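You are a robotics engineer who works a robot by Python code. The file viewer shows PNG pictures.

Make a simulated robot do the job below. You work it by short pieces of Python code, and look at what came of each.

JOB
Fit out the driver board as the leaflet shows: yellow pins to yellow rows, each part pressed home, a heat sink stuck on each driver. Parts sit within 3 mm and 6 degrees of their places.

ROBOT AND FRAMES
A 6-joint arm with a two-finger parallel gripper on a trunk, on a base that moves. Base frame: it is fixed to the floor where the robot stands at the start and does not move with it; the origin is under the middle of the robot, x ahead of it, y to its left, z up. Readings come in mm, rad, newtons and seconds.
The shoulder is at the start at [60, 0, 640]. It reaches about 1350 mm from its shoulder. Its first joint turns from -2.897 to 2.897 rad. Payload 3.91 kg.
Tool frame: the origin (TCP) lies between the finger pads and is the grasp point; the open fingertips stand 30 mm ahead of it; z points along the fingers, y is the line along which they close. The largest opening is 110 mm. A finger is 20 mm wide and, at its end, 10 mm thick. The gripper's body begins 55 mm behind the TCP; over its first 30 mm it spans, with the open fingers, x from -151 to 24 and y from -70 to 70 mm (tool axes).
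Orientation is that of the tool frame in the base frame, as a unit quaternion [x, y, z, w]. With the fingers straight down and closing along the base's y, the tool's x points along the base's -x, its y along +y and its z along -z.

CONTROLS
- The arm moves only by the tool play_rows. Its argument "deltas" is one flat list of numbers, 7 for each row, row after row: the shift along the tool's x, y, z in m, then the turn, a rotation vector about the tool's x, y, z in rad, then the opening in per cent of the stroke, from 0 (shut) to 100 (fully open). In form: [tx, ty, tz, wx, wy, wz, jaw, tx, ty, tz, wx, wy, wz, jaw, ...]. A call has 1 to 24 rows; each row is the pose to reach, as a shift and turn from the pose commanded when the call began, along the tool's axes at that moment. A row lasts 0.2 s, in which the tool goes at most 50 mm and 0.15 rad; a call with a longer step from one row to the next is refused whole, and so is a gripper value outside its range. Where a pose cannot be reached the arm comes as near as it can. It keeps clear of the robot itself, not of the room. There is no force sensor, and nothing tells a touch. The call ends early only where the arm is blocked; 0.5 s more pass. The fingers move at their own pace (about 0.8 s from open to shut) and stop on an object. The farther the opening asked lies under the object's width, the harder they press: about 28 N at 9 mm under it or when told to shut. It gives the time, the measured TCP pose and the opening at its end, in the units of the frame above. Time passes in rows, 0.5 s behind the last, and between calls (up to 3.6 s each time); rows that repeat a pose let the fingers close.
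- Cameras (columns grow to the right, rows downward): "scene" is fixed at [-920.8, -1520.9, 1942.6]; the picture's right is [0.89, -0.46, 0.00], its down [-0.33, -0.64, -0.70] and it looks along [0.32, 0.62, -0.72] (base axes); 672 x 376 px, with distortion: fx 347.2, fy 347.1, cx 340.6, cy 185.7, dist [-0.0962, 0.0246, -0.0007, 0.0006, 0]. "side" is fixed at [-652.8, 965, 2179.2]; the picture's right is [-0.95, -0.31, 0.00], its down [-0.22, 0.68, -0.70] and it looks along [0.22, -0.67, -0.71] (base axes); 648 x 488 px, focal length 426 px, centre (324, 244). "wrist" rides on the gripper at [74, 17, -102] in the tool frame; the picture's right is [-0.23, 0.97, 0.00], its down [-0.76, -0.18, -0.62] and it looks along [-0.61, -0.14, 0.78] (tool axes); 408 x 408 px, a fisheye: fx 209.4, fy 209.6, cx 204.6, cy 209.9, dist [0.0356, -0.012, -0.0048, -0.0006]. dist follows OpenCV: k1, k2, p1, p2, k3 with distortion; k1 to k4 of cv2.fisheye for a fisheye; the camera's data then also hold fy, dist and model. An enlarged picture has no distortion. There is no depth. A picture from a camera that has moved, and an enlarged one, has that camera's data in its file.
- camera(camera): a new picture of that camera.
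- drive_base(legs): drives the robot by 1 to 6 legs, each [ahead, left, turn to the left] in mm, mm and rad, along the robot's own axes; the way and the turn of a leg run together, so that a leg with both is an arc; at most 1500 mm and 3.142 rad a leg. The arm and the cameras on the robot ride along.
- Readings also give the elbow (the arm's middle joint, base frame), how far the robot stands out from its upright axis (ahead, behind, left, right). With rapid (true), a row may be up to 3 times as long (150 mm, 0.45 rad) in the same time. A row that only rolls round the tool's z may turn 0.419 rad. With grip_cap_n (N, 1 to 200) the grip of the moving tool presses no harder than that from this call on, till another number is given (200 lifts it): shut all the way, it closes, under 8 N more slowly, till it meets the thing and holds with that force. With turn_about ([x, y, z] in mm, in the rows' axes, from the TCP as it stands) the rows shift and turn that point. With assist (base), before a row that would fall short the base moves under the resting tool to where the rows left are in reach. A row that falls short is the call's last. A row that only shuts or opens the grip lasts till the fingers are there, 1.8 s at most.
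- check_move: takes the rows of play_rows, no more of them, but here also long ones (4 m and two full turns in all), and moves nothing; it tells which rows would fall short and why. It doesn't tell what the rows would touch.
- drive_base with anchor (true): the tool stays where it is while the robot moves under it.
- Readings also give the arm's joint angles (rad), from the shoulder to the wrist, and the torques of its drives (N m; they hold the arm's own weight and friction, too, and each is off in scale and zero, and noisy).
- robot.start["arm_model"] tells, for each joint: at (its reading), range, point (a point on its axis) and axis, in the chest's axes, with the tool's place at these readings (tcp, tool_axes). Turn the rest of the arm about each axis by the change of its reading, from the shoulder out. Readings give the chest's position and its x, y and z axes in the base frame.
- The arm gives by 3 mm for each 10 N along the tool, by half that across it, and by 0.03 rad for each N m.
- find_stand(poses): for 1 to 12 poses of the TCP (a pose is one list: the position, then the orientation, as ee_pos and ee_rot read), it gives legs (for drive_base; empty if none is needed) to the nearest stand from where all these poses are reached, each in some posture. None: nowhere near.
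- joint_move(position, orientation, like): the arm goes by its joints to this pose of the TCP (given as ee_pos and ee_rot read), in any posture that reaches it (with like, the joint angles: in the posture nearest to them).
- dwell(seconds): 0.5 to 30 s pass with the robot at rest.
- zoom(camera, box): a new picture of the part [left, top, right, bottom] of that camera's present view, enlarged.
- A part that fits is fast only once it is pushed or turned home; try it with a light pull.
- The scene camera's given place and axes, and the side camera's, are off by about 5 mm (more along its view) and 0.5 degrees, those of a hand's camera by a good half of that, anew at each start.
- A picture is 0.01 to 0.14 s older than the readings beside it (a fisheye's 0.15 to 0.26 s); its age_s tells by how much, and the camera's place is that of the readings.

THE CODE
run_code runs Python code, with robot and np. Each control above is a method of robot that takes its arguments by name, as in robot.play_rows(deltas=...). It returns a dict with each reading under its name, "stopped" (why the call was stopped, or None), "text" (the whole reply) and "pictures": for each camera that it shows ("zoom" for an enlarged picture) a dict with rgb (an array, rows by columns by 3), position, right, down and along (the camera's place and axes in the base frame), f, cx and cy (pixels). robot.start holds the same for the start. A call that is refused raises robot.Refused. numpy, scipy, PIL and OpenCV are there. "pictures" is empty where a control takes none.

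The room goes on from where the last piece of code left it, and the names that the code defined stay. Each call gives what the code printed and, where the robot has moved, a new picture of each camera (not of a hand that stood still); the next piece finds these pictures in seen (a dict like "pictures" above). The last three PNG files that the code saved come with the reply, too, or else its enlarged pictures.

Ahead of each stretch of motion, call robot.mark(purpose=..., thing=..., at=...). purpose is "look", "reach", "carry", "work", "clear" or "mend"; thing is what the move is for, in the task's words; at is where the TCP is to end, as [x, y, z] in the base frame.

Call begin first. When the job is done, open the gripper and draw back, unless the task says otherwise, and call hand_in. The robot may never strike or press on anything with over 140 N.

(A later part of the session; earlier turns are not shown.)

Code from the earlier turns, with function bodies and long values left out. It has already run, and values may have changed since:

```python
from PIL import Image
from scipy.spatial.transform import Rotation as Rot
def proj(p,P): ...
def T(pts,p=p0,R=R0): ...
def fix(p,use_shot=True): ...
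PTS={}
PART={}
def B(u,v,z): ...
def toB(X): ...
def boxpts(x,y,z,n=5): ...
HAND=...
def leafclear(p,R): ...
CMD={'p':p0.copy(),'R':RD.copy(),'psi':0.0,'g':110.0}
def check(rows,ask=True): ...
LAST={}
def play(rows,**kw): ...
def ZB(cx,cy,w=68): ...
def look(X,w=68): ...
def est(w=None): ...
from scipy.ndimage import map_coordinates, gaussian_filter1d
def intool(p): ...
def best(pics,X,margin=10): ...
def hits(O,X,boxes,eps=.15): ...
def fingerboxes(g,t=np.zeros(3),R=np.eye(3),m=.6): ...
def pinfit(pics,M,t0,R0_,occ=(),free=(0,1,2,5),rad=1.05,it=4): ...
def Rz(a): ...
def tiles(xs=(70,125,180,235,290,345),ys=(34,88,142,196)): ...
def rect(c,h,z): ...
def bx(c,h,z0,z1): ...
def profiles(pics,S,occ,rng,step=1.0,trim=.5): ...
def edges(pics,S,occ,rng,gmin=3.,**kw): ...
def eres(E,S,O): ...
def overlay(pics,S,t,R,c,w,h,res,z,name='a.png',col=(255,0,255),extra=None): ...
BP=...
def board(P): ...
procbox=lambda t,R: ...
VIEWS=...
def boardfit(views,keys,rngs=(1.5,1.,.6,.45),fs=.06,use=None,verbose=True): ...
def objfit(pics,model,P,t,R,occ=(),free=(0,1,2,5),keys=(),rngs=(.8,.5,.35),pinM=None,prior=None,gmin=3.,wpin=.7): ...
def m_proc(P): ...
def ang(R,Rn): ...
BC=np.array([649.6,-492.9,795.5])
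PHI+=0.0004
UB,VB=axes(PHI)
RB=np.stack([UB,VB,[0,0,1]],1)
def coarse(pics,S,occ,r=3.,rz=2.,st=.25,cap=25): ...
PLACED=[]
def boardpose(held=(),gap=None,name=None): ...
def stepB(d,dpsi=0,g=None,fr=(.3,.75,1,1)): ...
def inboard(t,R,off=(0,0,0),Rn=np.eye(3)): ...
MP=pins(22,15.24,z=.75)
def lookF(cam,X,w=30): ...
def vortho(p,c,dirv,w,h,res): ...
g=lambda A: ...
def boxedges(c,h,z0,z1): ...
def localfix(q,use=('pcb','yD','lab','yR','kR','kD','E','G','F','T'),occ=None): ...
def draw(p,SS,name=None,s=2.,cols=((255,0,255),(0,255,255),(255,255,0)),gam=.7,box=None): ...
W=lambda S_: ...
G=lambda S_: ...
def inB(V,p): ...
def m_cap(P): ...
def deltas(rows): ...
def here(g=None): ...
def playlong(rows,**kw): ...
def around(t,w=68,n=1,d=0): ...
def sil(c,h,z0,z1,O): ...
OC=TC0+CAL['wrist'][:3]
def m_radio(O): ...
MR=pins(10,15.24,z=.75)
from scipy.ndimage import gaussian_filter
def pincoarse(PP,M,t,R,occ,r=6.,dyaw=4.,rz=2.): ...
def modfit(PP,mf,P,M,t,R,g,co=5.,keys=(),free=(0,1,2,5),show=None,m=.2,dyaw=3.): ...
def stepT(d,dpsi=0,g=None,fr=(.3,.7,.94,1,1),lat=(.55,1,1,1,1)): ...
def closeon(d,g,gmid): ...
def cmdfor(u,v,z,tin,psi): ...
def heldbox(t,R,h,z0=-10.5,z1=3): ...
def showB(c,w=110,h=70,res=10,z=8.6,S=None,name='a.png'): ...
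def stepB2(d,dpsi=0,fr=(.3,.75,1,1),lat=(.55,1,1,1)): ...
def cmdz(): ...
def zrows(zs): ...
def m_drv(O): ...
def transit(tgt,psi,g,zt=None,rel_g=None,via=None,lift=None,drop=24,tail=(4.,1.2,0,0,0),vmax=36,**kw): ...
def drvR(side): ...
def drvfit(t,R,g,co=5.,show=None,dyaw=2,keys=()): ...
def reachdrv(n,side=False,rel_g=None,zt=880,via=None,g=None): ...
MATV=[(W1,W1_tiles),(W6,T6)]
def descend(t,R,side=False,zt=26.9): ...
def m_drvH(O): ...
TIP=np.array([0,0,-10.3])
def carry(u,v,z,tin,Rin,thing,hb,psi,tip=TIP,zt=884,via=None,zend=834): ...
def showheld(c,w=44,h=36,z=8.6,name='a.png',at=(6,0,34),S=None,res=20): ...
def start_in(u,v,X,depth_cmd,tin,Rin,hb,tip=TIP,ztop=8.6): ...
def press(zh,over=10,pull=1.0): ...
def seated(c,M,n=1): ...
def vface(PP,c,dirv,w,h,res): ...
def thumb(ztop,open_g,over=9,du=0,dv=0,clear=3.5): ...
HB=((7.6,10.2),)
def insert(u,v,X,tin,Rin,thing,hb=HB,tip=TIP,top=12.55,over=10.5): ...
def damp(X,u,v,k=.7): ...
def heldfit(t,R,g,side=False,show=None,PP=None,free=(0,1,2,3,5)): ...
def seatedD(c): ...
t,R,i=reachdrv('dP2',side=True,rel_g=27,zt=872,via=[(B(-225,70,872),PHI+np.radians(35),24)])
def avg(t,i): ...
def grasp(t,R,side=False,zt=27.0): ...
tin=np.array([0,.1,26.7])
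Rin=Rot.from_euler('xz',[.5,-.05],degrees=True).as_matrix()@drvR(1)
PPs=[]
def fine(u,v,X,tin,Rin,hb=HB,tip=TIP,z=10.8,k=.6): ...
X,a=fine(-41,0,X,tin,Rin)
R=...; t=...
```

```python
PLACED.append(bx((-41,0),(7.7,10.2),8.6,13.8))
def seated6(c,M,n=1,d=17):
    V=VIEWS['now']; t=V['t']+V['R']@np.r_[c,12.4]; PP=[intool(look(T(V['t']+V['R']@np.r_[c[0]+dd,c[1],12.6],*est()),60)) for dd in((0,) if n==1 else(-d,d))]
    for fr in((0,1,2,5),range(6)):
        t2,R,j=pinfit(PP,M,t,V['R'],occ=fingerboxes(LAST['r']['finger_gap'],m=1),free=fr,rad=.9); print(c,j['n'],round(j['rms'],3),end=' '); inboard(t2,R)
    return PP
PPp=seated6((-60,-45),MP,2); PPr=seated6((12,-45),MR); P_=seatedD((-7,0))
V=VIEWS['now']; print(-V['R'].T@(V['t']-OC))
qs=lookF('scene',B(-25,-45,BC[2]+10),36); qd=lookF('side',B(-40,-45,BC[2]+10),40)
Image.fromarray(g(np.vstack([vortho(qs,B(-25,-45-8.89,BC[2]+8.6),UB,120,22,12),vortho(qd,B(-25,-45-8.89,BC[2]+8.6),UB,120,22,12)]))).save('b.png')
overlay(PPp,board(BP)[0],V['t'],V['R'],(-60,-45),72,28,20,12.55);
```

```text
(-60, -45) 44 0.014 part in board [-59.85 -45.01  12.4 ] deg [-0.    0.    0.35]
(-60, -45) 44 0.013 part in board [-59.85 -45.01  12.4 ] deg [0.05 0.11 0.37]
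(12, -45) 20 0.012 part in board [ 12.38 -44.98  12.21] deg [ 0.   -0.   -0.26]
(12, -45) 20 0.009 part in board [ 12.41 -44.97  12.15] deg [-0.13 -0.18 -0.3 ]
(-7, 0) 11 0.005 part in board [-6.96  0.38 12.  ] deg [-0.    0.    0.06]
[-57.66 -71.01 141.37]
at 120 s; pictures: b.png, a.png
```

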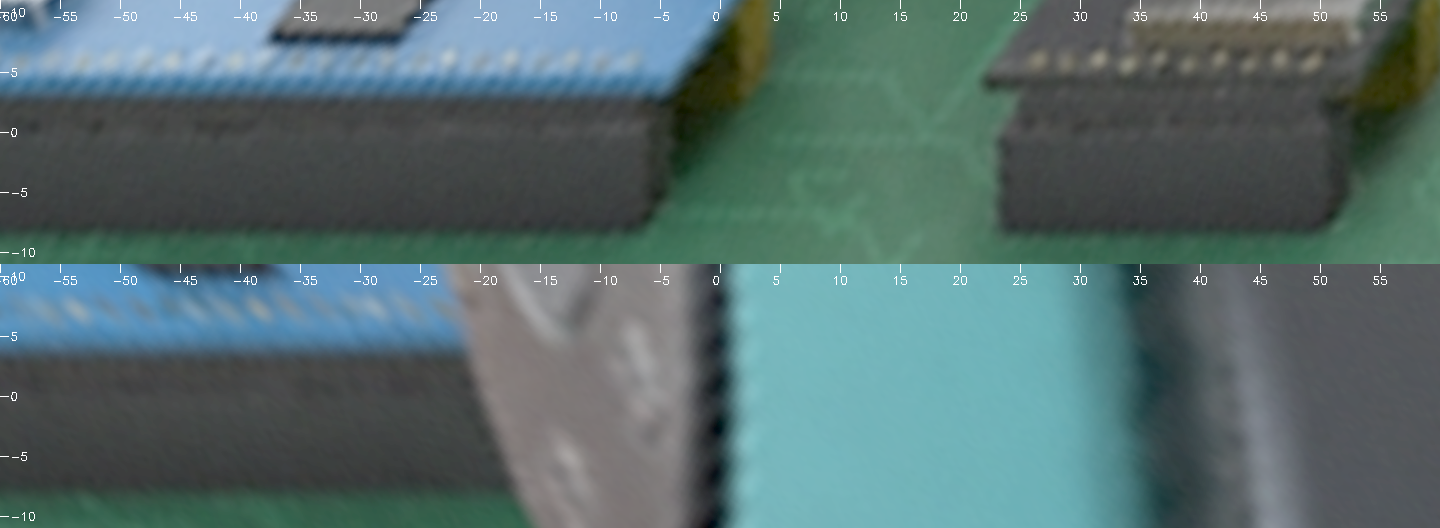

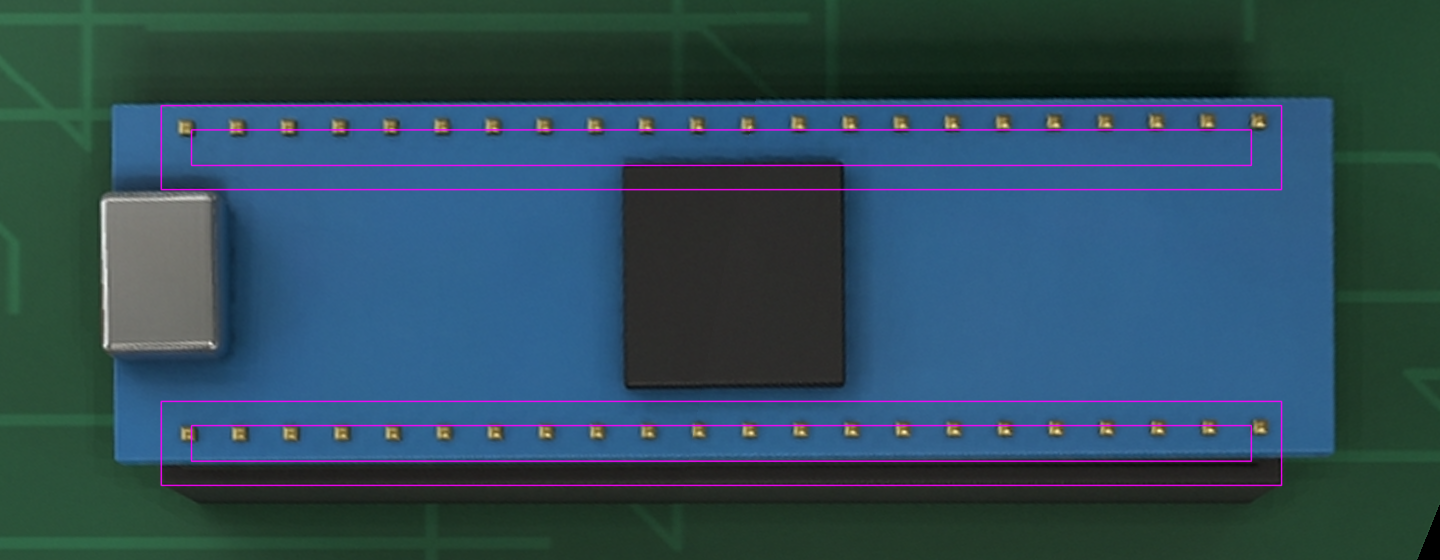

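```python
HAND['body']=np.vstack([boxpts((-22.5,22.5),(-56.5,56.5),(-72,-55)),boxpts((-26,26),(-58,58),(-110,-72))])
MOFF=np.array([.9,-1.2,0])
t,R,i=reachdrv('dW2',side=True,rel_g=22,zt=870,g=25,via=[(B(-226,20,870),PHI,25)])
```

```text
rows 19 max step 31.3 mm 0.000 rad leaflet {'body': 13, 'box': 12, 'cam': 97, 'wrist': 22}
t 123.7 stopped None ee [777.0, -261.5, 831.0] err [-1.62  1.31  0.2 ] rot err mrad [ 0.78  3.83 -2.3 ] gap 24.2 q [0.351, 0.318, 0.0, 1.609, 0.002, 1.211, -0.449] tq [0.76, -47.26, -1.08, -19.09, -0.11, -0.31, -0.5]
in tool [-0.27 -0.8  39.11] pins only [-0.36 -0.85 39.66] deg [ 0.    0.   -0.13] 78 16 0.027 0.01
at 124 s; pictures: scene, wrist, side, a.png
```

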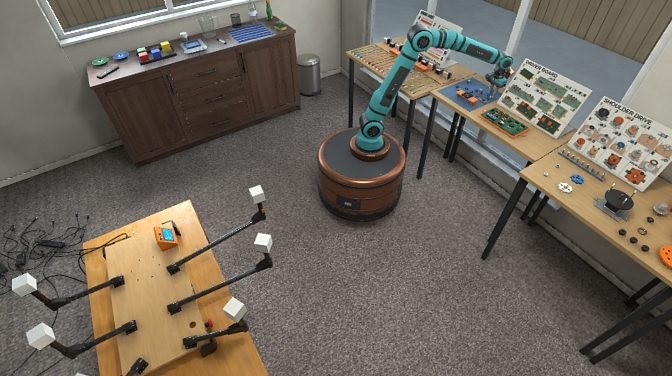

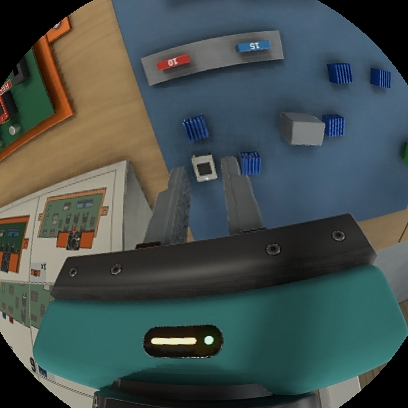

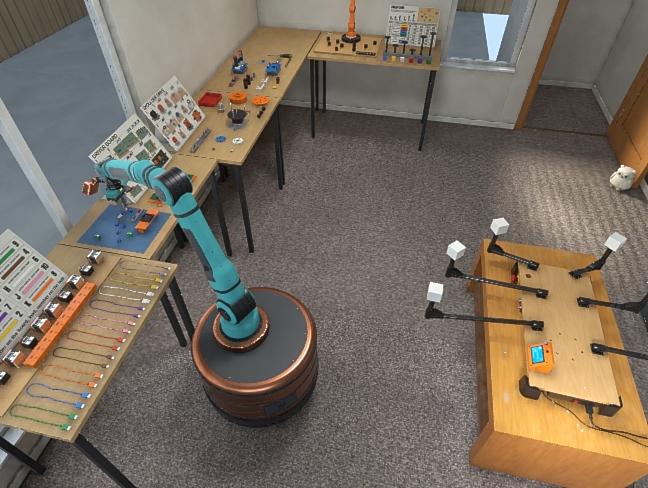

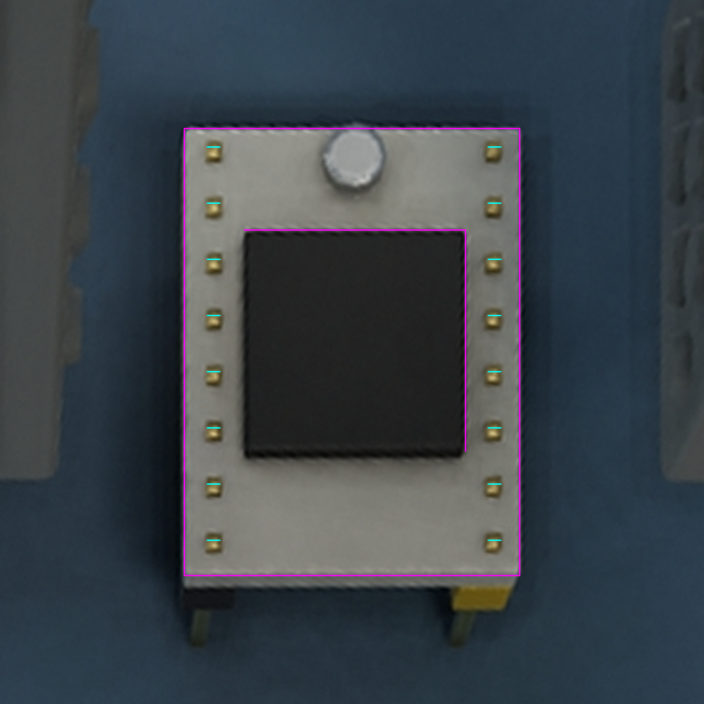

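```python
MATV.append((LAST['w'],tiles(xs=(142,196,250,304,358),ys=(34,88,142))))
tD,RD_,iD=t,R,i
q=ZB(125,195,110); p=fix(q); L=[(PTS['L_bl'],PTS['L_bl']+.35*(PTS['L_tl']-PTS['L_bl'])),(PTS['L_bl'],PTS['L_bl']+.2*(PTS['L_br']-PTS['L_bl']))]
draw(p,[np.array(L)],'a.png',s=2); print(leafclear(CMD['p']+[-1.5,0,-10.5],CMD['R']))
```

```text
{'body': np.float64(9.026337369904214), 'box': np.float64(12.510657599459051), 'cam': np.float64(92.56423771553769), 'wrist': np.float64(18.022057318626864)}
at 124 s; pictures: a.png
```

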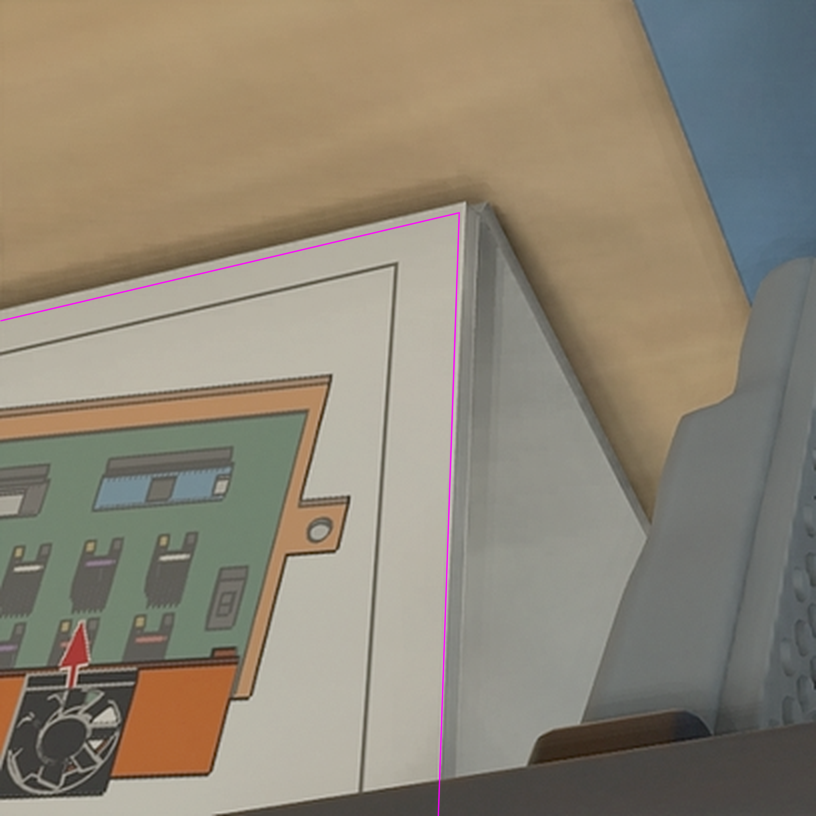

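```python
t=avg(tD,iD); t[:2]*=.7
t,R=descend(t,RD_,side=True,zt=27.7)
tin,Rin=grasp(t,R,side=True,zt=27.7)
```

```text
t 125.0 stopped None ee [779.0, -262.6, 820.4] err [0.08 0.78 1.51] rot err mrad [-0.84  3.41 -3.08] gap 24.2 q [0.351, 0.326, 0.0, 1.618, 0.002, 1.196, -0.449] tq [0.51, -47.89, -0.84, -19.89, -0.07, -0.19, -0.48]
in tool [ 1.64  0.59 28.08] pins only [ 1.51  0.53 28.64] deg [ 0.    0.   -0.13] 78 16 0.024 0.011
t 126.4 stopped None ee [777.3, -262.1, 821.3] err [-1.58  0.9   2.41] rot err mrad [-1.79 -1.74 -3.08] gap 14.3 q [0.353, 0.323, 0.0, 1.621, 0.003, 1.189, -0.45] tq [0.69, -46.89, -0.93, -19.02, -0.19, -0.09, -0.57]
held [ 0.49  0.09 27.88] pins only [ 0.51  0.1  27.84] deg [ 0.54  0.   -0.1 ] 10 0.027
at 126 s; pictures: scene, wrist, side, a.png
```

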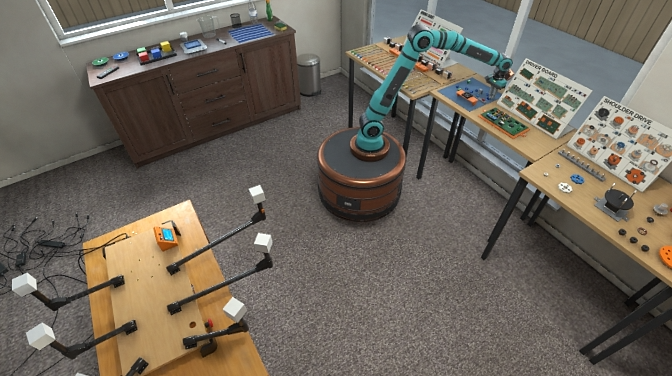

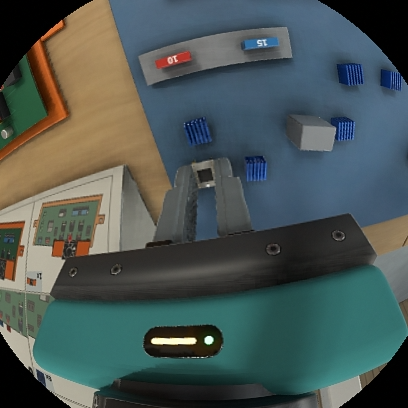

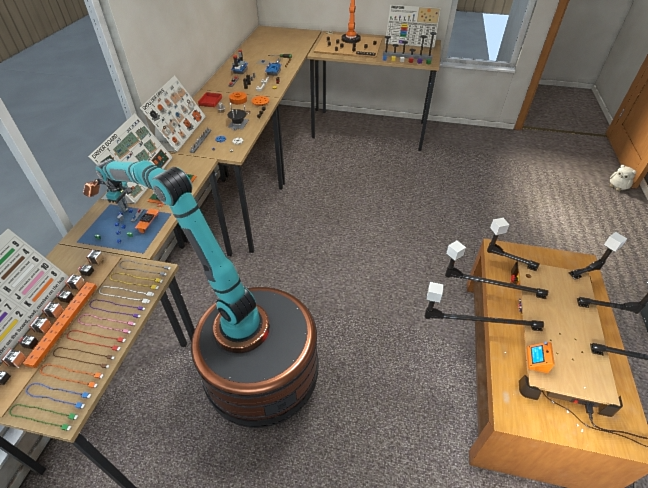

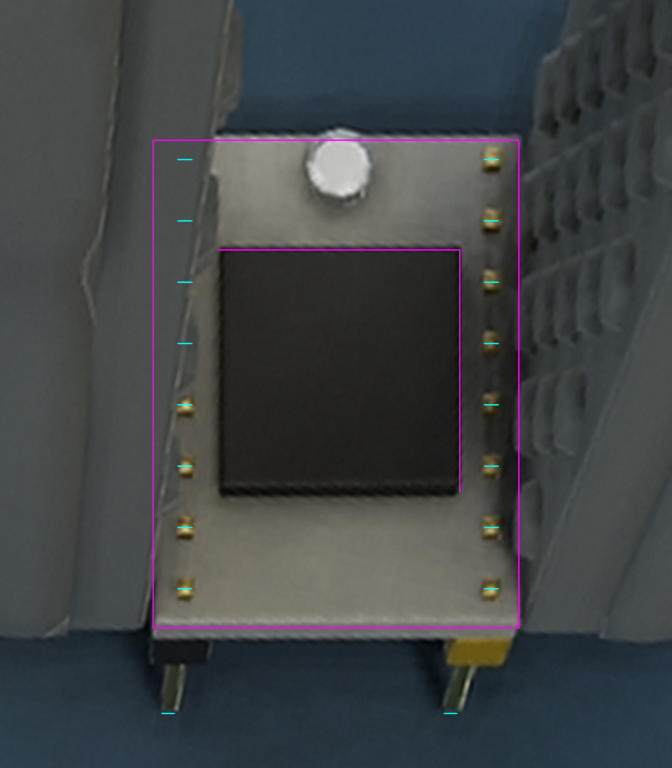

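```python
tin=np.array([.45,.1,27.8]); Rin=Rot.from_euler('xz',[.3,-.1],degrees=True).as_matrix()@drvR(1)
DIFF=np.array([.8,-2.35,1.6])
X,a=carry(-75,0,8.6+5.5,tin,Rin,'white driver',HB,PHI+np.radians(0.1),zt=874,via=[(B(-224,15,874),PHI,CMD['g'])])
t,R=heldfit(tin,Rin,14.3,side=True)
for c in((-41,40),(-41,0)):
    try: seatedD(c)
    except Exception as e: print(c,e)
showheld((-75,2),40,44);
```

```text
rows 17 max step 31.7 mm 0.000 rad leaflet {'body': 10, 'box': 12, 'cam': 94, 'wrist': 19}
t 129.9 stopped None ee [643.2, -416.1, 847.2] err [-1.71  1.14  1.1 ] rot err mrad [-2.24  2.54 -1.01] gap 14.3 q [0.621, 0.236, 0.0, 1.693, 0.0, 1.208, -0.719] tq [0.53, -41.78, -1.0, -19.52, -0.19, -0.16, -0.3]
n [614] median res 0.038
TCP in board [-75.19  -0.14  52.34] cmd [-75.75   2.8   50.6 ] diff [ 0.57 -2.94  1.74] | tool z [-0.56 -1.59] yaw-cmd 179.76 | board in world [ 651.41 -491.84  795.03]
part in board [-75.26  -0.65  14.24] deg [-0.09 -0.27 -0.04]
held [ 0.52  0.1  27.79] pins only [ 0.54  0.11 27.76] deg [ 0.85  0.   -0.06] 10 0.013
(-41, 40) need at least one array to concatenate
(-41, 0) 13 0.005 part in board [-40.96  -0.19  12.22] deg [-0.   -0.   -0.22]
at 130 s; pictures: scene, wrist, side, a.png
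```

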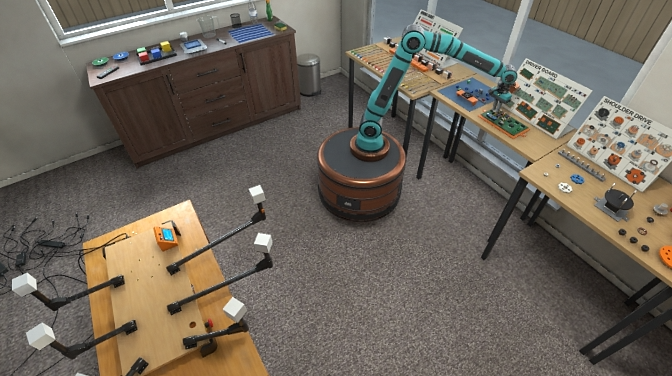

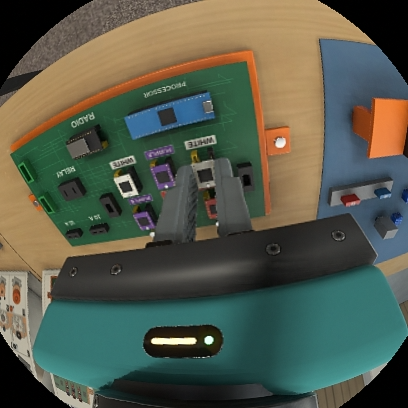

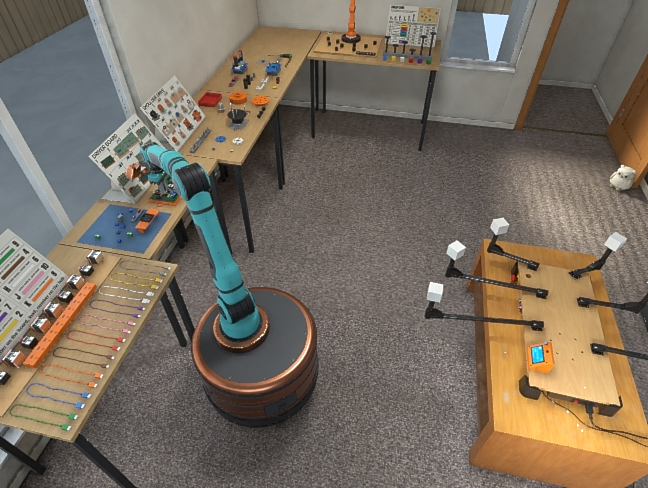

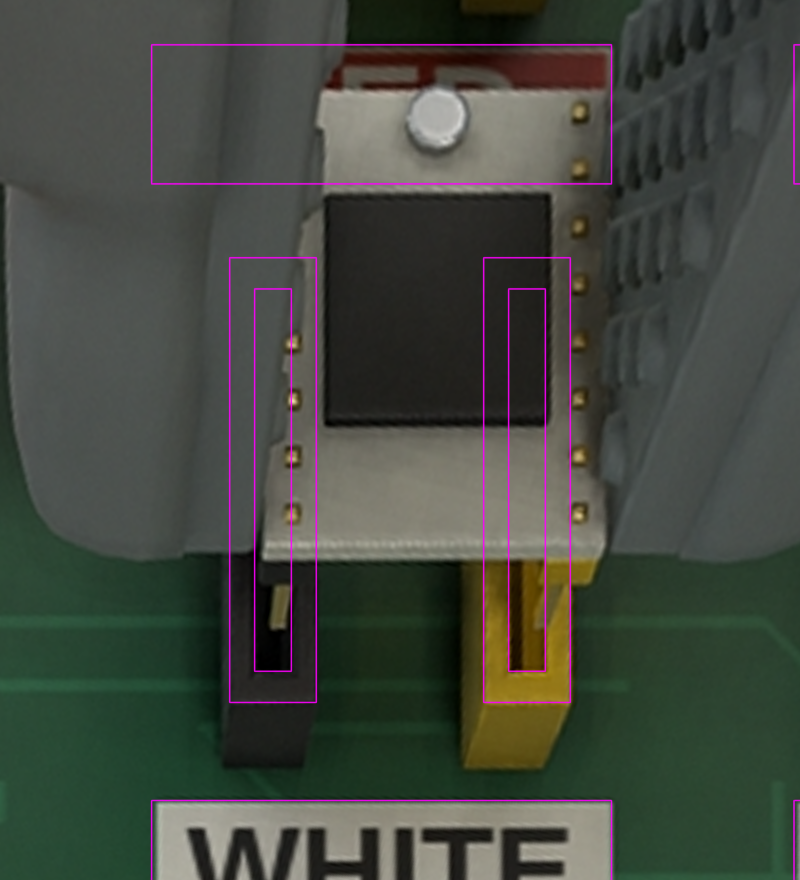

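```python
ok=insert(-75,0,damp(X,-75,0,.75),tin,Rin,'white driver',top=12.1)
t,R=heldfit(tin,Rin,14.3,side=True); inboard(t,R); showheld((-75,2),40,44,res=14);
def bestview(X):
    out=[]
    for w,tl in MATV:
        tt,RR=est(w); x=RR.T@(X-tt); pics=[fix(q) for q in tl]; idx,ok=best(pics,np.array([X]),30)
        if ok[0] and not hits(OC,np.array([x]),fingerboxes(28,m=6))[0]: out.append((np.linalg.norm(x-OC),pics))
    return [p for d,p in sorted(out,key=lambda a:a[0])]
sq=lambda h,z=0: np.array(rect((0,0),h,z),float)
ims=[]
for n in('h1','h2','h3','h4','h5','h6'):
    c0=PART[n]+[0,0,1.3]; vs=bestview(c0)
    ims.append(np.vstack([overlay(v,sq((7,7)),c0,RB,(0,0),26,26,10,0,None) for v in (vs+vs)[:2]]))
Image.fromarray(g(np.hstack(ims))).save('b.png')
```

```text
t 131.6 stopped None ee [643.9, -416.5, 838.9] err [-1.52  0.88  5.94] rot err mrad [-1.95  0.28 -2.5 ] gap 14.3 q [0.621, 0.243, 0.0, 1.702, 0.002, 1.194, -0.719] tq [1.43, -33.73, 0.59, -14.75, -0.16, -0.67, -0.62]
n [598] median res 0.042
TCP in board [-75.     0.55  44.01] cmd [-75.56   3.29  37.46] diff [ 0.56 -2.74  6.56] | tool z [0.48 1.35] yaw-cmd 179.77 | board in world [ 650.46 -491.76  794.24]
part in board [-75.03   0.15   5.91] deg [ 0.08 -0.33 -0.03]
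t 133.7 stopped None ee [643.7, -418.1, 834.2] err [-1.72 -0.72 -1.9 ] rot err mrad [ 1.18  7.31 -3.16] gap 14.3 q [0.621, 0.246, 0.0, 1.703, 0.0, 1.194, -0.719] tq [0.8, -46.29, -0.48, -23.08, 0.07, -1.57, -0.44]
n [581] median res 0.045
TCP in board [-74.71   1.16  39.31] cmd [-75.56   3.29  40.6 ] diff [ 0.85 -2.13 -1.29] | tool z [-4.51 -7.74] yaw-cmd 179.76 | board in world [ 651.56 -491.68  796.67]
part in board [-74.94   0.49  11.52] deg [-0.44 -0.04 -0.04]
held [ 0.52  0.09 27.  ] pins only [ 0.61  0.12 26.83] deg [-0.07 -0.   -0.09] 10 0.011
part in board [-74.93   0.43  12.31] deg [-0.44  0.33 -0.04]
at 134 s; pictures: scene, wrist, side, a.png, b.png
```

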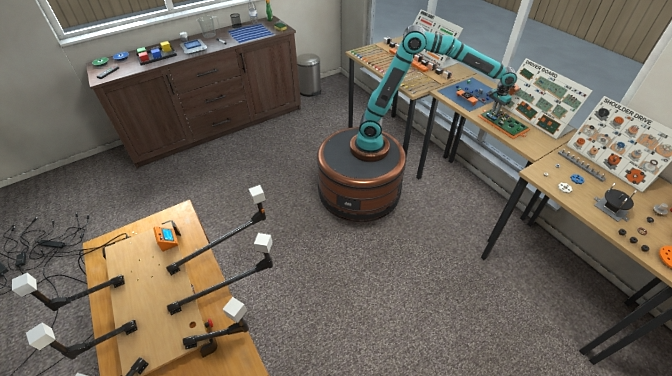

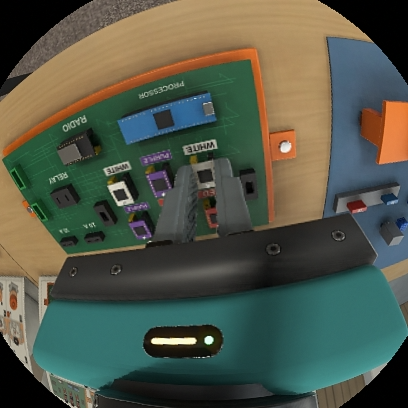

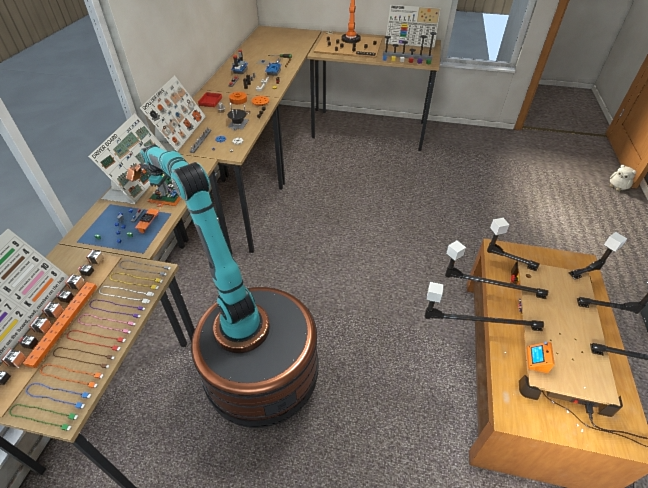

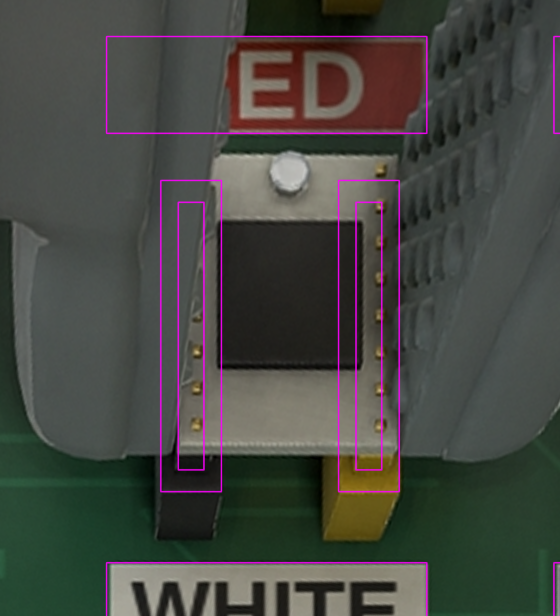

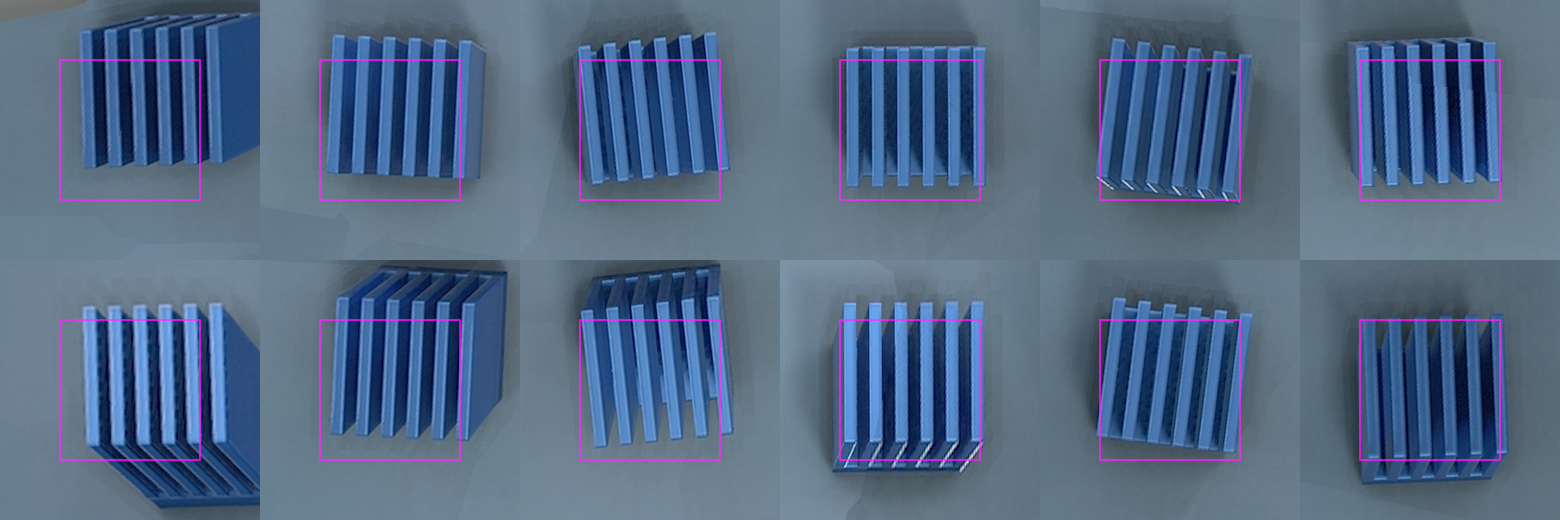

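```python
PLACED.append(bx((-75,0),(7.7,10.2),8.6,13.8))
PH=dict(w=7.,l=7.,t=1.2,h=13.)
def m_hs(O,bottom=True):
    def f(P):
        S=[];Bx=[]; pit=(2*P['w']-P['t'])/5
        for k in range(6):
            c=((k-2.5)*pit,0); S+=rect(c,(P['t']/2,P['l']),0); Bx.append(bx(c,(P['t']/2,P['l']),-P['h'],0))
        if bottom: S+=[e for e,vis in zip(rect((0,0),(P['w'],P['l']),-P['h']),[O[1]<-15,O[0]>15,O[1]>15,O[0]<-15]) if vis]
        return np.array(S,float),Bx
    return f
def coarse2(pics,mdl,P,t,R,occ,r=3.5,yaws=(0,)):
    """outline by colour: blue part against the rest"""
    bst=(-1e9,); S,Bx=mdl(P)
    for ya in yaws:
        Rr=Rz(np.radians(ya))@R; SS=S@Rr.T+t; D=profiles(pics,SS,occ,r*1.5,step=2.,trim=.2)
        gr=np.array([[a,b,0] for a in np.arange(-r,r+.01,.15) for b in np.arange(-r,r+.01,.15)]); sc=np.zeros(len(gr))
        for d in D:
            p=pics[d['k']]; J=(proj(p,d['X']+np.eye(3)*.1)-d['uv'])@d['nr']*10; sc+=np.interp(gr@J,d['off'],np.minimum(d['G'],14),left=0,right=0)
        j=sc.argmax()
        if sc[j]/len(D)>bst[0]: bst=(sc[j]/len(D),t+gr[j],Rr)
    return bst[1],bst[2]
HS={}; ims=[]; y0=dict(h1=0,h2=-2,h3=6,h4=0,h5=-7,h6=2); o0=dict(h1=(2.2,2.2),h2=(1.1,2.2),h3=(.5,1.8),h4=(.5,1.5),h5=(.5,1.4),h6=(0,1))
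for n in y0:
    c0=PART[n]+[0,0,1.3]+o0[n][0]*UB+o0[n][1]*VB; row=[]; L=[]
    for v in bestview(c0)[:2]:
        R=Rz(np.radians(y0[n]))@RB; O=R.T@(v[0]['position']-c0)
        t,R=coarse2(v,m_hs(O,False),PH,c0,R,[],r=1.8)
        t,R,i=objfit(v,m_hs(O,False),PH,t,R,free=(0,1,5),keys=['w','l','t'],rngs=(.45,.35,.3)); L.append((t,ang(R,RB)[2]))
        print(n,toB(t),round(ang(R,RB)[2],1),{k:round(float(x),2) for k,x in i['P'].items()},round(i['med'],3),O)
        row.append(overlay(v,m_hs(O)(i['P'])[0],t,R,(0,0),26,26,10,0,None))
    HS[n]=(np.mean([l[0] for l in L],0),np.mean([l[1] for l in L])); ims.append(np.vstack(row))
Image.fromarray(g(np.hstack(ims))).save('b.png')
```

```text
h1 [-421.52   59.95  794.68] 1.6 {'w': 6.95, 'l': 6.96, 't': 1.27, 'h': 13.0} 0.007 [ 86.59 -89.73 141.92]
h1 [-421.39   61.78  794.68] 2.1 {'w': 6.97, 'l': 6.76, 't': 1.29, 'h': 13.0} 0.015 [ 99.75  81.36 138.83]
h2 [-372.26   94.79  794.37] -2.7 {'w': 6.91, 'l': 6.88, 't': 1.17, 'h': 13.0} 0.008 [ 26.27  -6.24 139.42]
h2 [-371.89   94.61  794.37] -2.8 {'w': 6.9, 'l': 6.8, 't': 1.2, 'h': 13.0} 0.005 [ 48.36  49.03 139.14]
h3 [-330.08   92.93  794.15] 6.0 {'w': 6.91, 'l': 6.92, 't': 1.19, 'h': 13.0} 0.007 [-16.46  -3.36 139.64]
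h3 [-329.85   92.59  794.15] 5.9 {'w': 6.88, 'l': 6.82, 't': 1.12, 'h': 13.0} 0.008 [ 13.1   48.29 139.36]
h4 [-322.85  132.95  793.9 ] 0.1 {'w': 6.92, 'l': 6.92, 't': 1.17, 'h': 13.0} 0.009 [  0.94   8.8  139.61]
h4 [-323.05  133.22  793.9 ] 0.3 {'w': 6.96, 'l': 7.17, 't': 1.21, 'h': 13.0} 0.012 [-23.06 -45.66 139.9 ]
h5 [-252.96  155.2   793.93] -7.1 {'w': 6.94, 'l': 7.03, 't': 1.17, 'h': 13.0} 0.007 [ 14.86 -19.85 140.76]
h5 [-252.84  155.35  793.93] -7.0 {'w': 6.97, 'l': 6.98, 't': 1.18, 'h': 13.0} 0.011 [ -5.    -8.1  163.95]
h6 [-219.06  119.59  793.73] 2.3 {'w': 6.96, 'l': 6.94, 't': 1.18, 'h': 13.0} 0.012 [-21.03  15.47 140.96]
h6 [-218.32  118.35  793.73] 2.3 {'w': 6.98, 'l': 6.93, 't': 1.17, 'h': 13.0} 0.008 [-16.74 -40.31 140.06]
at 134 s; pictures: b.png
```

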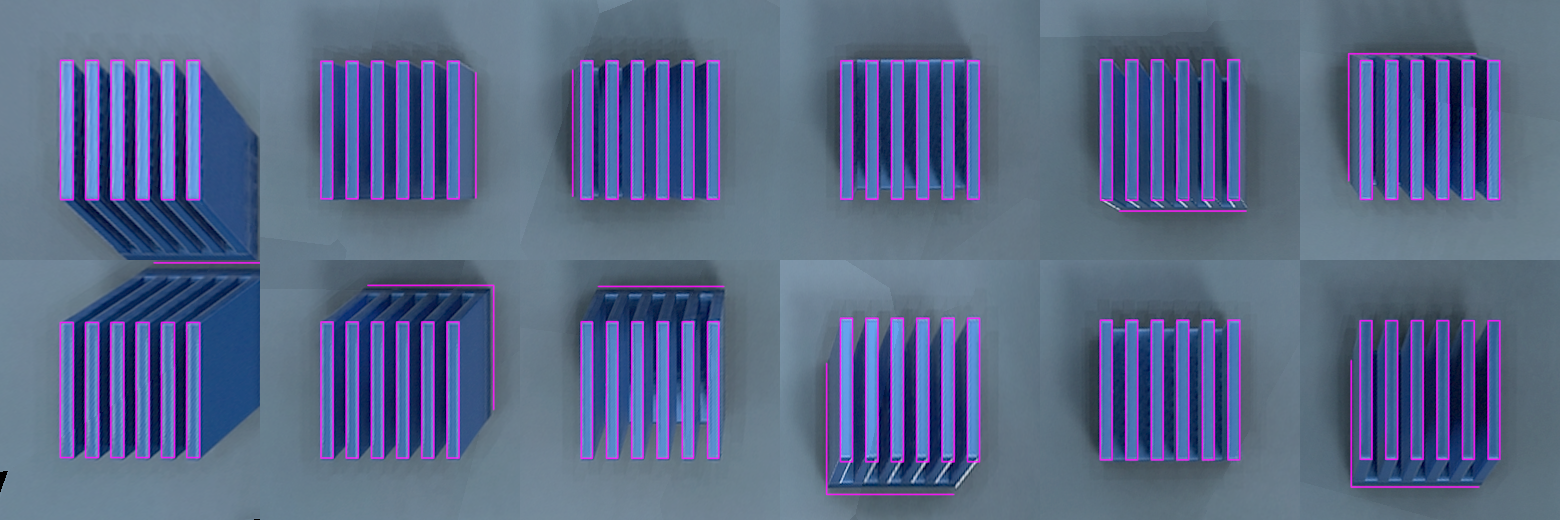

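```python
PH.update(h=12.); ZH=791.7
def hsfit(t,R,g,side,co=3.,show=None,free=(0,1,2,5)):
    PP=around(t,56); occ=fingerboxes(g,m=.9); t=np.array(t,float); O=R.T@(OC-t)
    if co: t,R=coarse2(PP,m_hs(O,False),PH,t,R,occ,r=co)
    t,R,i=objfit(PP,m_hs(O,False),PH,t,R,occ,free=(0,1,5),rngs=(.5,.35))
    t,R,i=objfit(PP,m_hs(O,False),PH,t,R,occ,free=free,rngs=(.3,.25))
    print('sink in tool',t,'deg',ang(R,drvR(side)),i['n'],round(i['med'],3),'sd',i['sd'][:3])
    if show: overlay(PP,m_hs(O)(PH)[0],t,R,(0,0),30,30,18,0)
    return t,R
def reachhs(n,side,rel_g,zt=872,via=None,g=23):
    P_=np.r_[HS[n][0][:2],ZH]+[.9,-1.6,0]; ps=PHI+np.radians(HS[n][1]+(0 if side else 90))
    rows=transit(P_+[0,0,39],ps,g,zt=zt,rel_g=rel_g,via=via,tail=(4,1.2,0,0)); c=check(rows,False); assert c>8
    robot.mark(purpose='reach',thing='heat sink',at=[float(x) for x in P_+[0,0,24]])
    r=playlong(rows); return hsfit([0,0,39],drvR(side),r['finger_gap'],side,show=1)
t,R=reachhs('h6',True,23,zt=870,via=[(B(-222,25,870),PHI,23)])
```

```text
rows 16 max step 30.5 mm 0.013 rad leaflet {'body': 38, 'box': 14, 'cam': 123, 'wrist': 47}
t 137.5 stopped None ee [745.7, -264.8, 832.2] err [-1.61  0.34  1.5 ] rot err mrad [-2.47  5.8   2.16] gap 23.4 q [0.37, 0.274, 0.0, 1.672, 0.0, 1.196, -0.51] tq [1.42, -43.63, -1.19, -18.72, -0.1, -0.2, -0.58]
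sink in tool [ 3.07  1.16 38.27] deg [0.   0.   0.18] 151 0.008 sd [0.06 0.01 0.13]
at 138 s; pictures: scene, wrist, side, a.png
```

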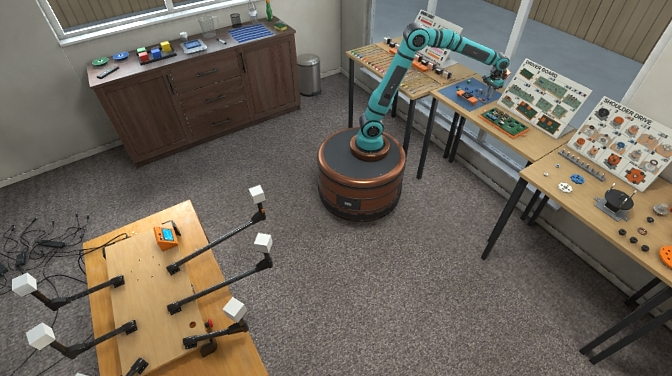

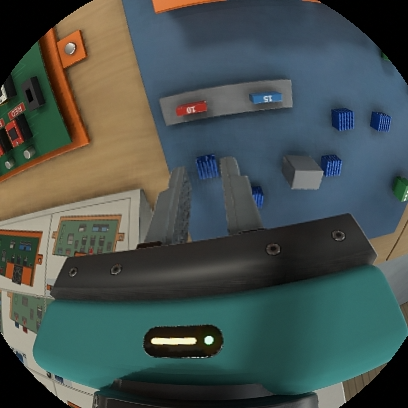

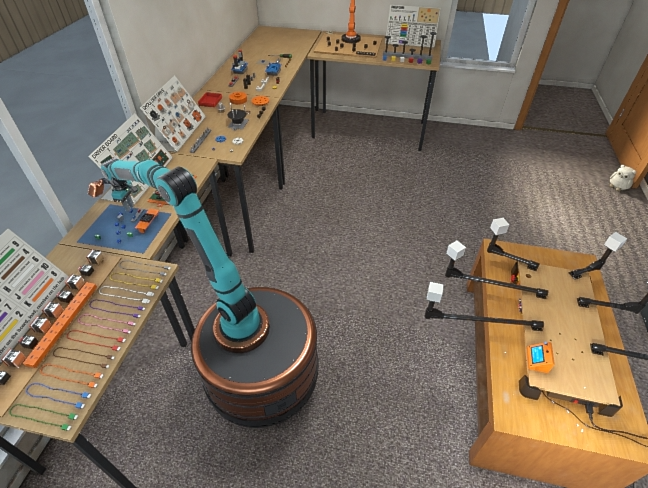

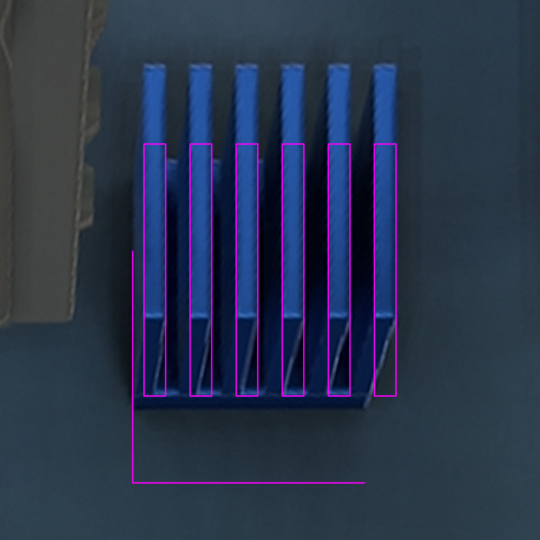

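```python
def hscoarse(PP,t,R,occ,r=4.):
    p=PP[0]; A=gaussian_filter(p['rgb'].astype(float),(1,1,0)); G=A[...,2]-.8*A[...,0]
    xs=(np.arange(6)-2.5)*2.56
    on=np.array([[x,y,0] for x in xs for y in(-6.6,-6,-5,-3,0,3,5,6,6.6)]); off=np.array([[x,y,0] for x in xs for y in(-7.6,-8.1,7.6,8.1)]+[[x,y,0] for x in xs[:-1]+1.28 for y in(-5,0,5)]+[[x,y,0] for x in(-7.6,7.6,-8.9,8.9) for y in(-5,-2,2,5)])
    gr=np.array([[a,b,0] for a in np.arange(-r,r+.01,.15) for b in np.arange(-r,r+.01,.15)]); sc=0
    for M,w in((on,1),(off,-1)):
        X=M@R.T+t; X=X[~hits(OC,X,occ)]; uv=proj(p,X[None]+gr[:,None]); sc=sc+w*map_coordinates(G,[uv[...,1],uv[...,0]],order=1).mean(1)
    return t+gr[sc.argmax()]
def hsfit(t,R,g,side,co=4.,show=None,free=(0,1,2,5)):
    PP=around(t,56); occ=fingerboxes(g,m=.9); t=np.array(t,float); O=R.T@(OC-t)
    if co: t=hscoarse(PP,t,R,occ,r=co)
    t,R,i=objfit(PP,m_hs(O,False),PH,t,R,occ,free=(0,1,5),rngs=(.5,.35))
    t,R,i=objfit(PP,m_hs(O,False),PH,t,R,occ,free=free,rngs=(.3,.25))
    print('sink in tool',t,'deg',ang(R,drvR(side)),i['n'],round(i['med'],3),'sd',i['sd'][:3])
    if show: overlay(PP,m_hs(O)(PH)[0],t,R,(0,0),30,30,18,0)
    return t,R
MATV.append((LAST['w'],tiles(xs=(142,196,250,304),ys=(34,88,142,196))))
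t,R=hsfit([0,0,39],drvR(1),23.4,True,show=1)
```

```text
sink in tool [-1.28  1.16 38.19] deg [0.   0.   0.01] 180 0.014 sd [0.07 0.01 0.12]
at 138 s; pictures: a.png
```

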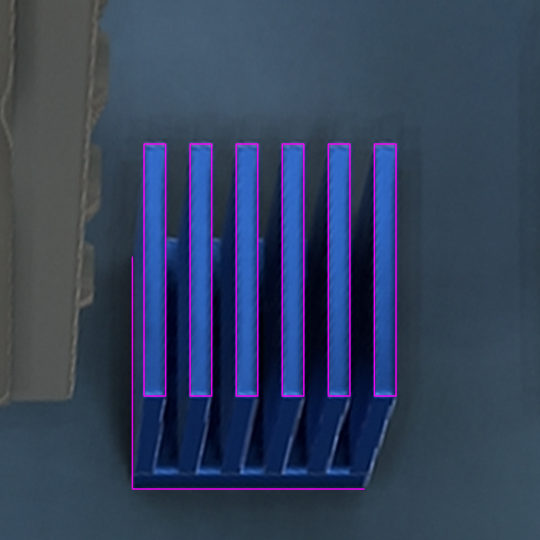

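```python
def pickhs(t,R,side,zt=23.):
    d=t-[0,0,zt]; d[:2]*=.75; a=ang(R,drvR(side))[2]
    rows=stepT(d,-np.radians(a) if abs(a)>.8 else 0,fr=(.25,.62,.9,1,1,1,1,1),lat=(.5,1,1,1,1,1,1,1)); rows[4:,4]=[18.5,15,11.5,4]
    r=play(rows); return hsfit([0,0,zt-.5],drvR(side),r['finger_gap'],side,co=2.,show=1)
tin,Rin=pickhs(t,R,True)
HSB=((7,7),-12,0); BASE=np.array([0,0,-12.])
assert abs(tin[1])<.5 and 20<tin[2]<25
X,a=carry(-75,0,13.6+5,tin,Rin,'heat sink',HSB,PHI+np.radians(0.1),tip=BASE,zt=868,via=[(B(-224,15,868),PHI,CMD['g'])],zend=843)
PP=around([4,0,34],80); V=VIEWS['now']; overlay(PP,np.array(rect((-75,.4),(5,5),13.55)+rect((-75,.4),(7.62,10.16),12.55)),V['t'],V['R'],(-75,2),40,44,16,13.55,'b.png');
```

```text
t 139.7 stopped None ee [746.0, -263.7, 819.3] err [-2.14  0.44  3.79] rot err mrad [-3.52 -0.4   1.72] gap 13.0 q [0.368, 0.281, 0.0, 1.689, 0.0, 1.168, -0.508] tq [0.12, -43.34, -1.18, -19.32, -0.12, -0.11, -0.39]
sink in tool [-0.2   0.11 23.24] deg [ 0.    0.   -0.11] 130 0.014 sd [0.1  0.03 0.18]
rows 16 max step 31.5 mm 0.012 rad leaflet {'body': 33, 'box': 16, 'cam': 118, 'wrist': 42}
t 142.9 stopped None ee [643.2, -415.9, 849.2] err [-1.08  1.46  1.46] rot err mrad [-3.46  2.92  0.29] gap 13.0 q [0.621, 0.236, 0.0, 1.691, 0.0, 1.213, -0.723] tq [0.17, -42.14, -0.44, -18.82, -0.09, -0.28, -0.45]
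n [639] median res 0.038
TCP in board [-75.62  -0.24  53.87] cmd [-75.69   2.15  52.24] diff [ 0.07 -2.39  1.64] | tool z [-2.03 -4.01] yaw-cmd -179.96 | board in world [ 650.56 -492.26  795.98]
part in board [-75.8   -0.18  18.64] deg [-0.23  0.12  0.25]
at 143 s; pictures: scene, wrist, side, a.png, b.png
```

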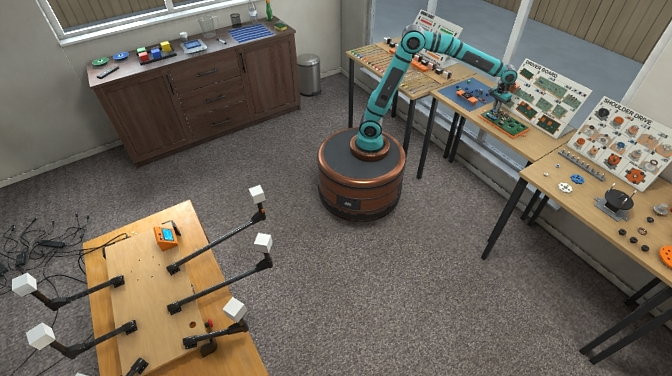

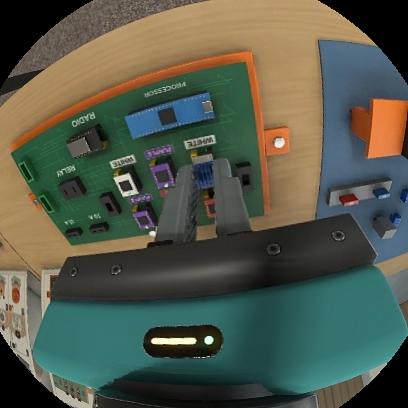

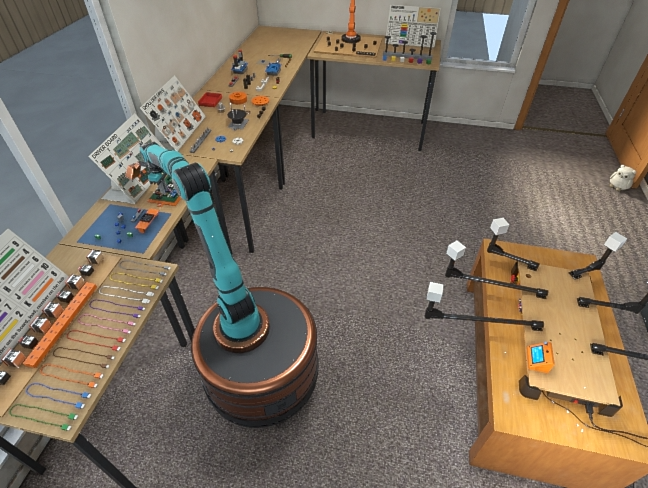

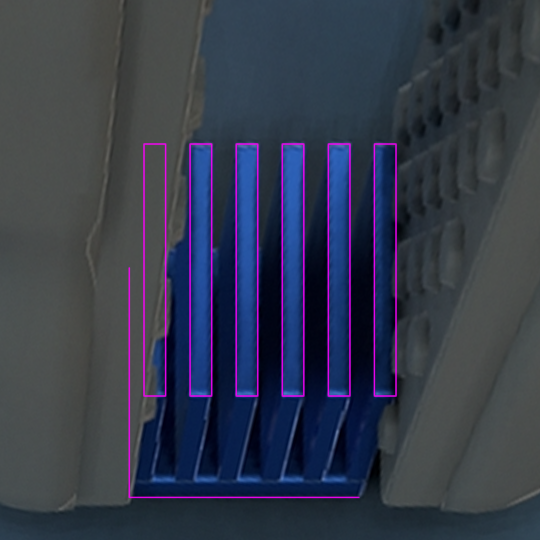

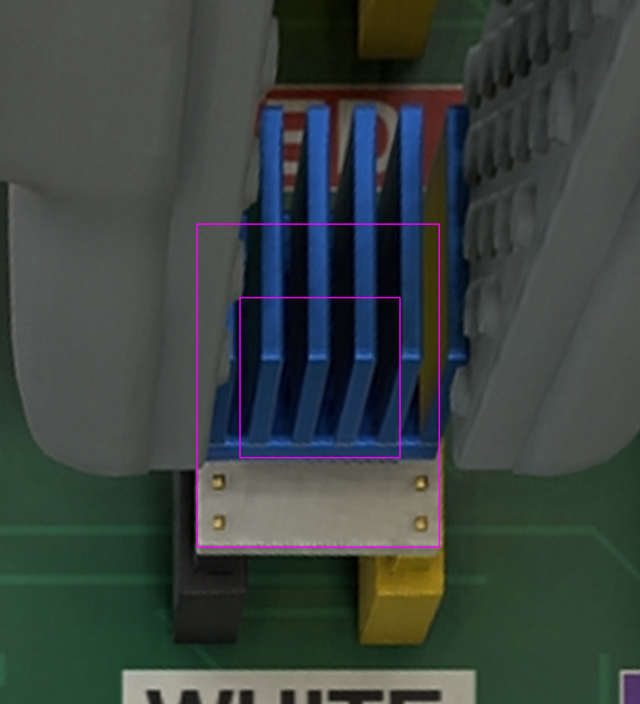

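```python
def stick(u,v,X,tin,Rin,side,over=8.5,pull=0.):
    zh=13.55+12+tin[2]; robot.mark(purpose='work',thing='heat sink',at=[float(x) for x in B(u,v,BC[2]+zh)])
    D=RB@(np.array([u,v,0])-np.r_[damp(X,u,v,.8)[:2],0]); z0=cmdz(); zb=zh-over
    zs=[z0-.8,z0-2.5,zh-1.5,zh-4.5,zh-7,zb,zb,zb,zb,zb,zb,zh-4.5,zh-1.5,zh+pull,zh+pull,zh+pull]; lat=[.5]+[1]*15
    r=play(np.array([np.r_[CMD['p'][:2]+D[:2]*l,BC[2]+z,CMD['psi'],CMD['g']] for z,l in zip(zs,lat)]))
    V=boardpose(heldbox(tin,Rin,*HSB)); t,R=hsfit(tin,Rin,r['finger_gap'],side,co=1.5); X,a=inboard(t,R,BASE)
    PP=around([4,0,34],80); overlay(PP,np.array(rect((u,v),(7,7),13.55)),V['t'],V['R'],(u,v+1),40,40,14,13.55,'a.png'); return X
X=stick(-74.95,0,X,tin,Rin,True)
```

```text
t 146.2 stopped None ee [642.6, -418.1, 846.9] err [-1.89 -0.07  2.61] rot err mrad [-1.3   2.62  2.12] gap 13.0 q [0.623, 0.237, 0.0, 1.695, 0.0, 1.208, -0.724] tq [0.44, -42.29, -1.06, -19.3, -0.18, -0.09, -0.43]
n [612] median res 0.039
TCP in board [-74.65  -0.59  50.22] cmd [-75.01   2.3   48.79] diff [ 0.36 -2.89  1.43] | tool z [-1.97 -4.  ] yaw-cmd -179.97 | board in world [ 650.91 -491.25  794.87]
sink in tool [-0.26  0.07 23.38] deg [0.   0.   0.09] 130 0.016 sd [0.09 0.02 0.16]
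part in board [-74.79  -0.47  14.84] deg [-0.23  0.11  0.04]
at 146 s; pictures: scene, wrist, side, a.png
```

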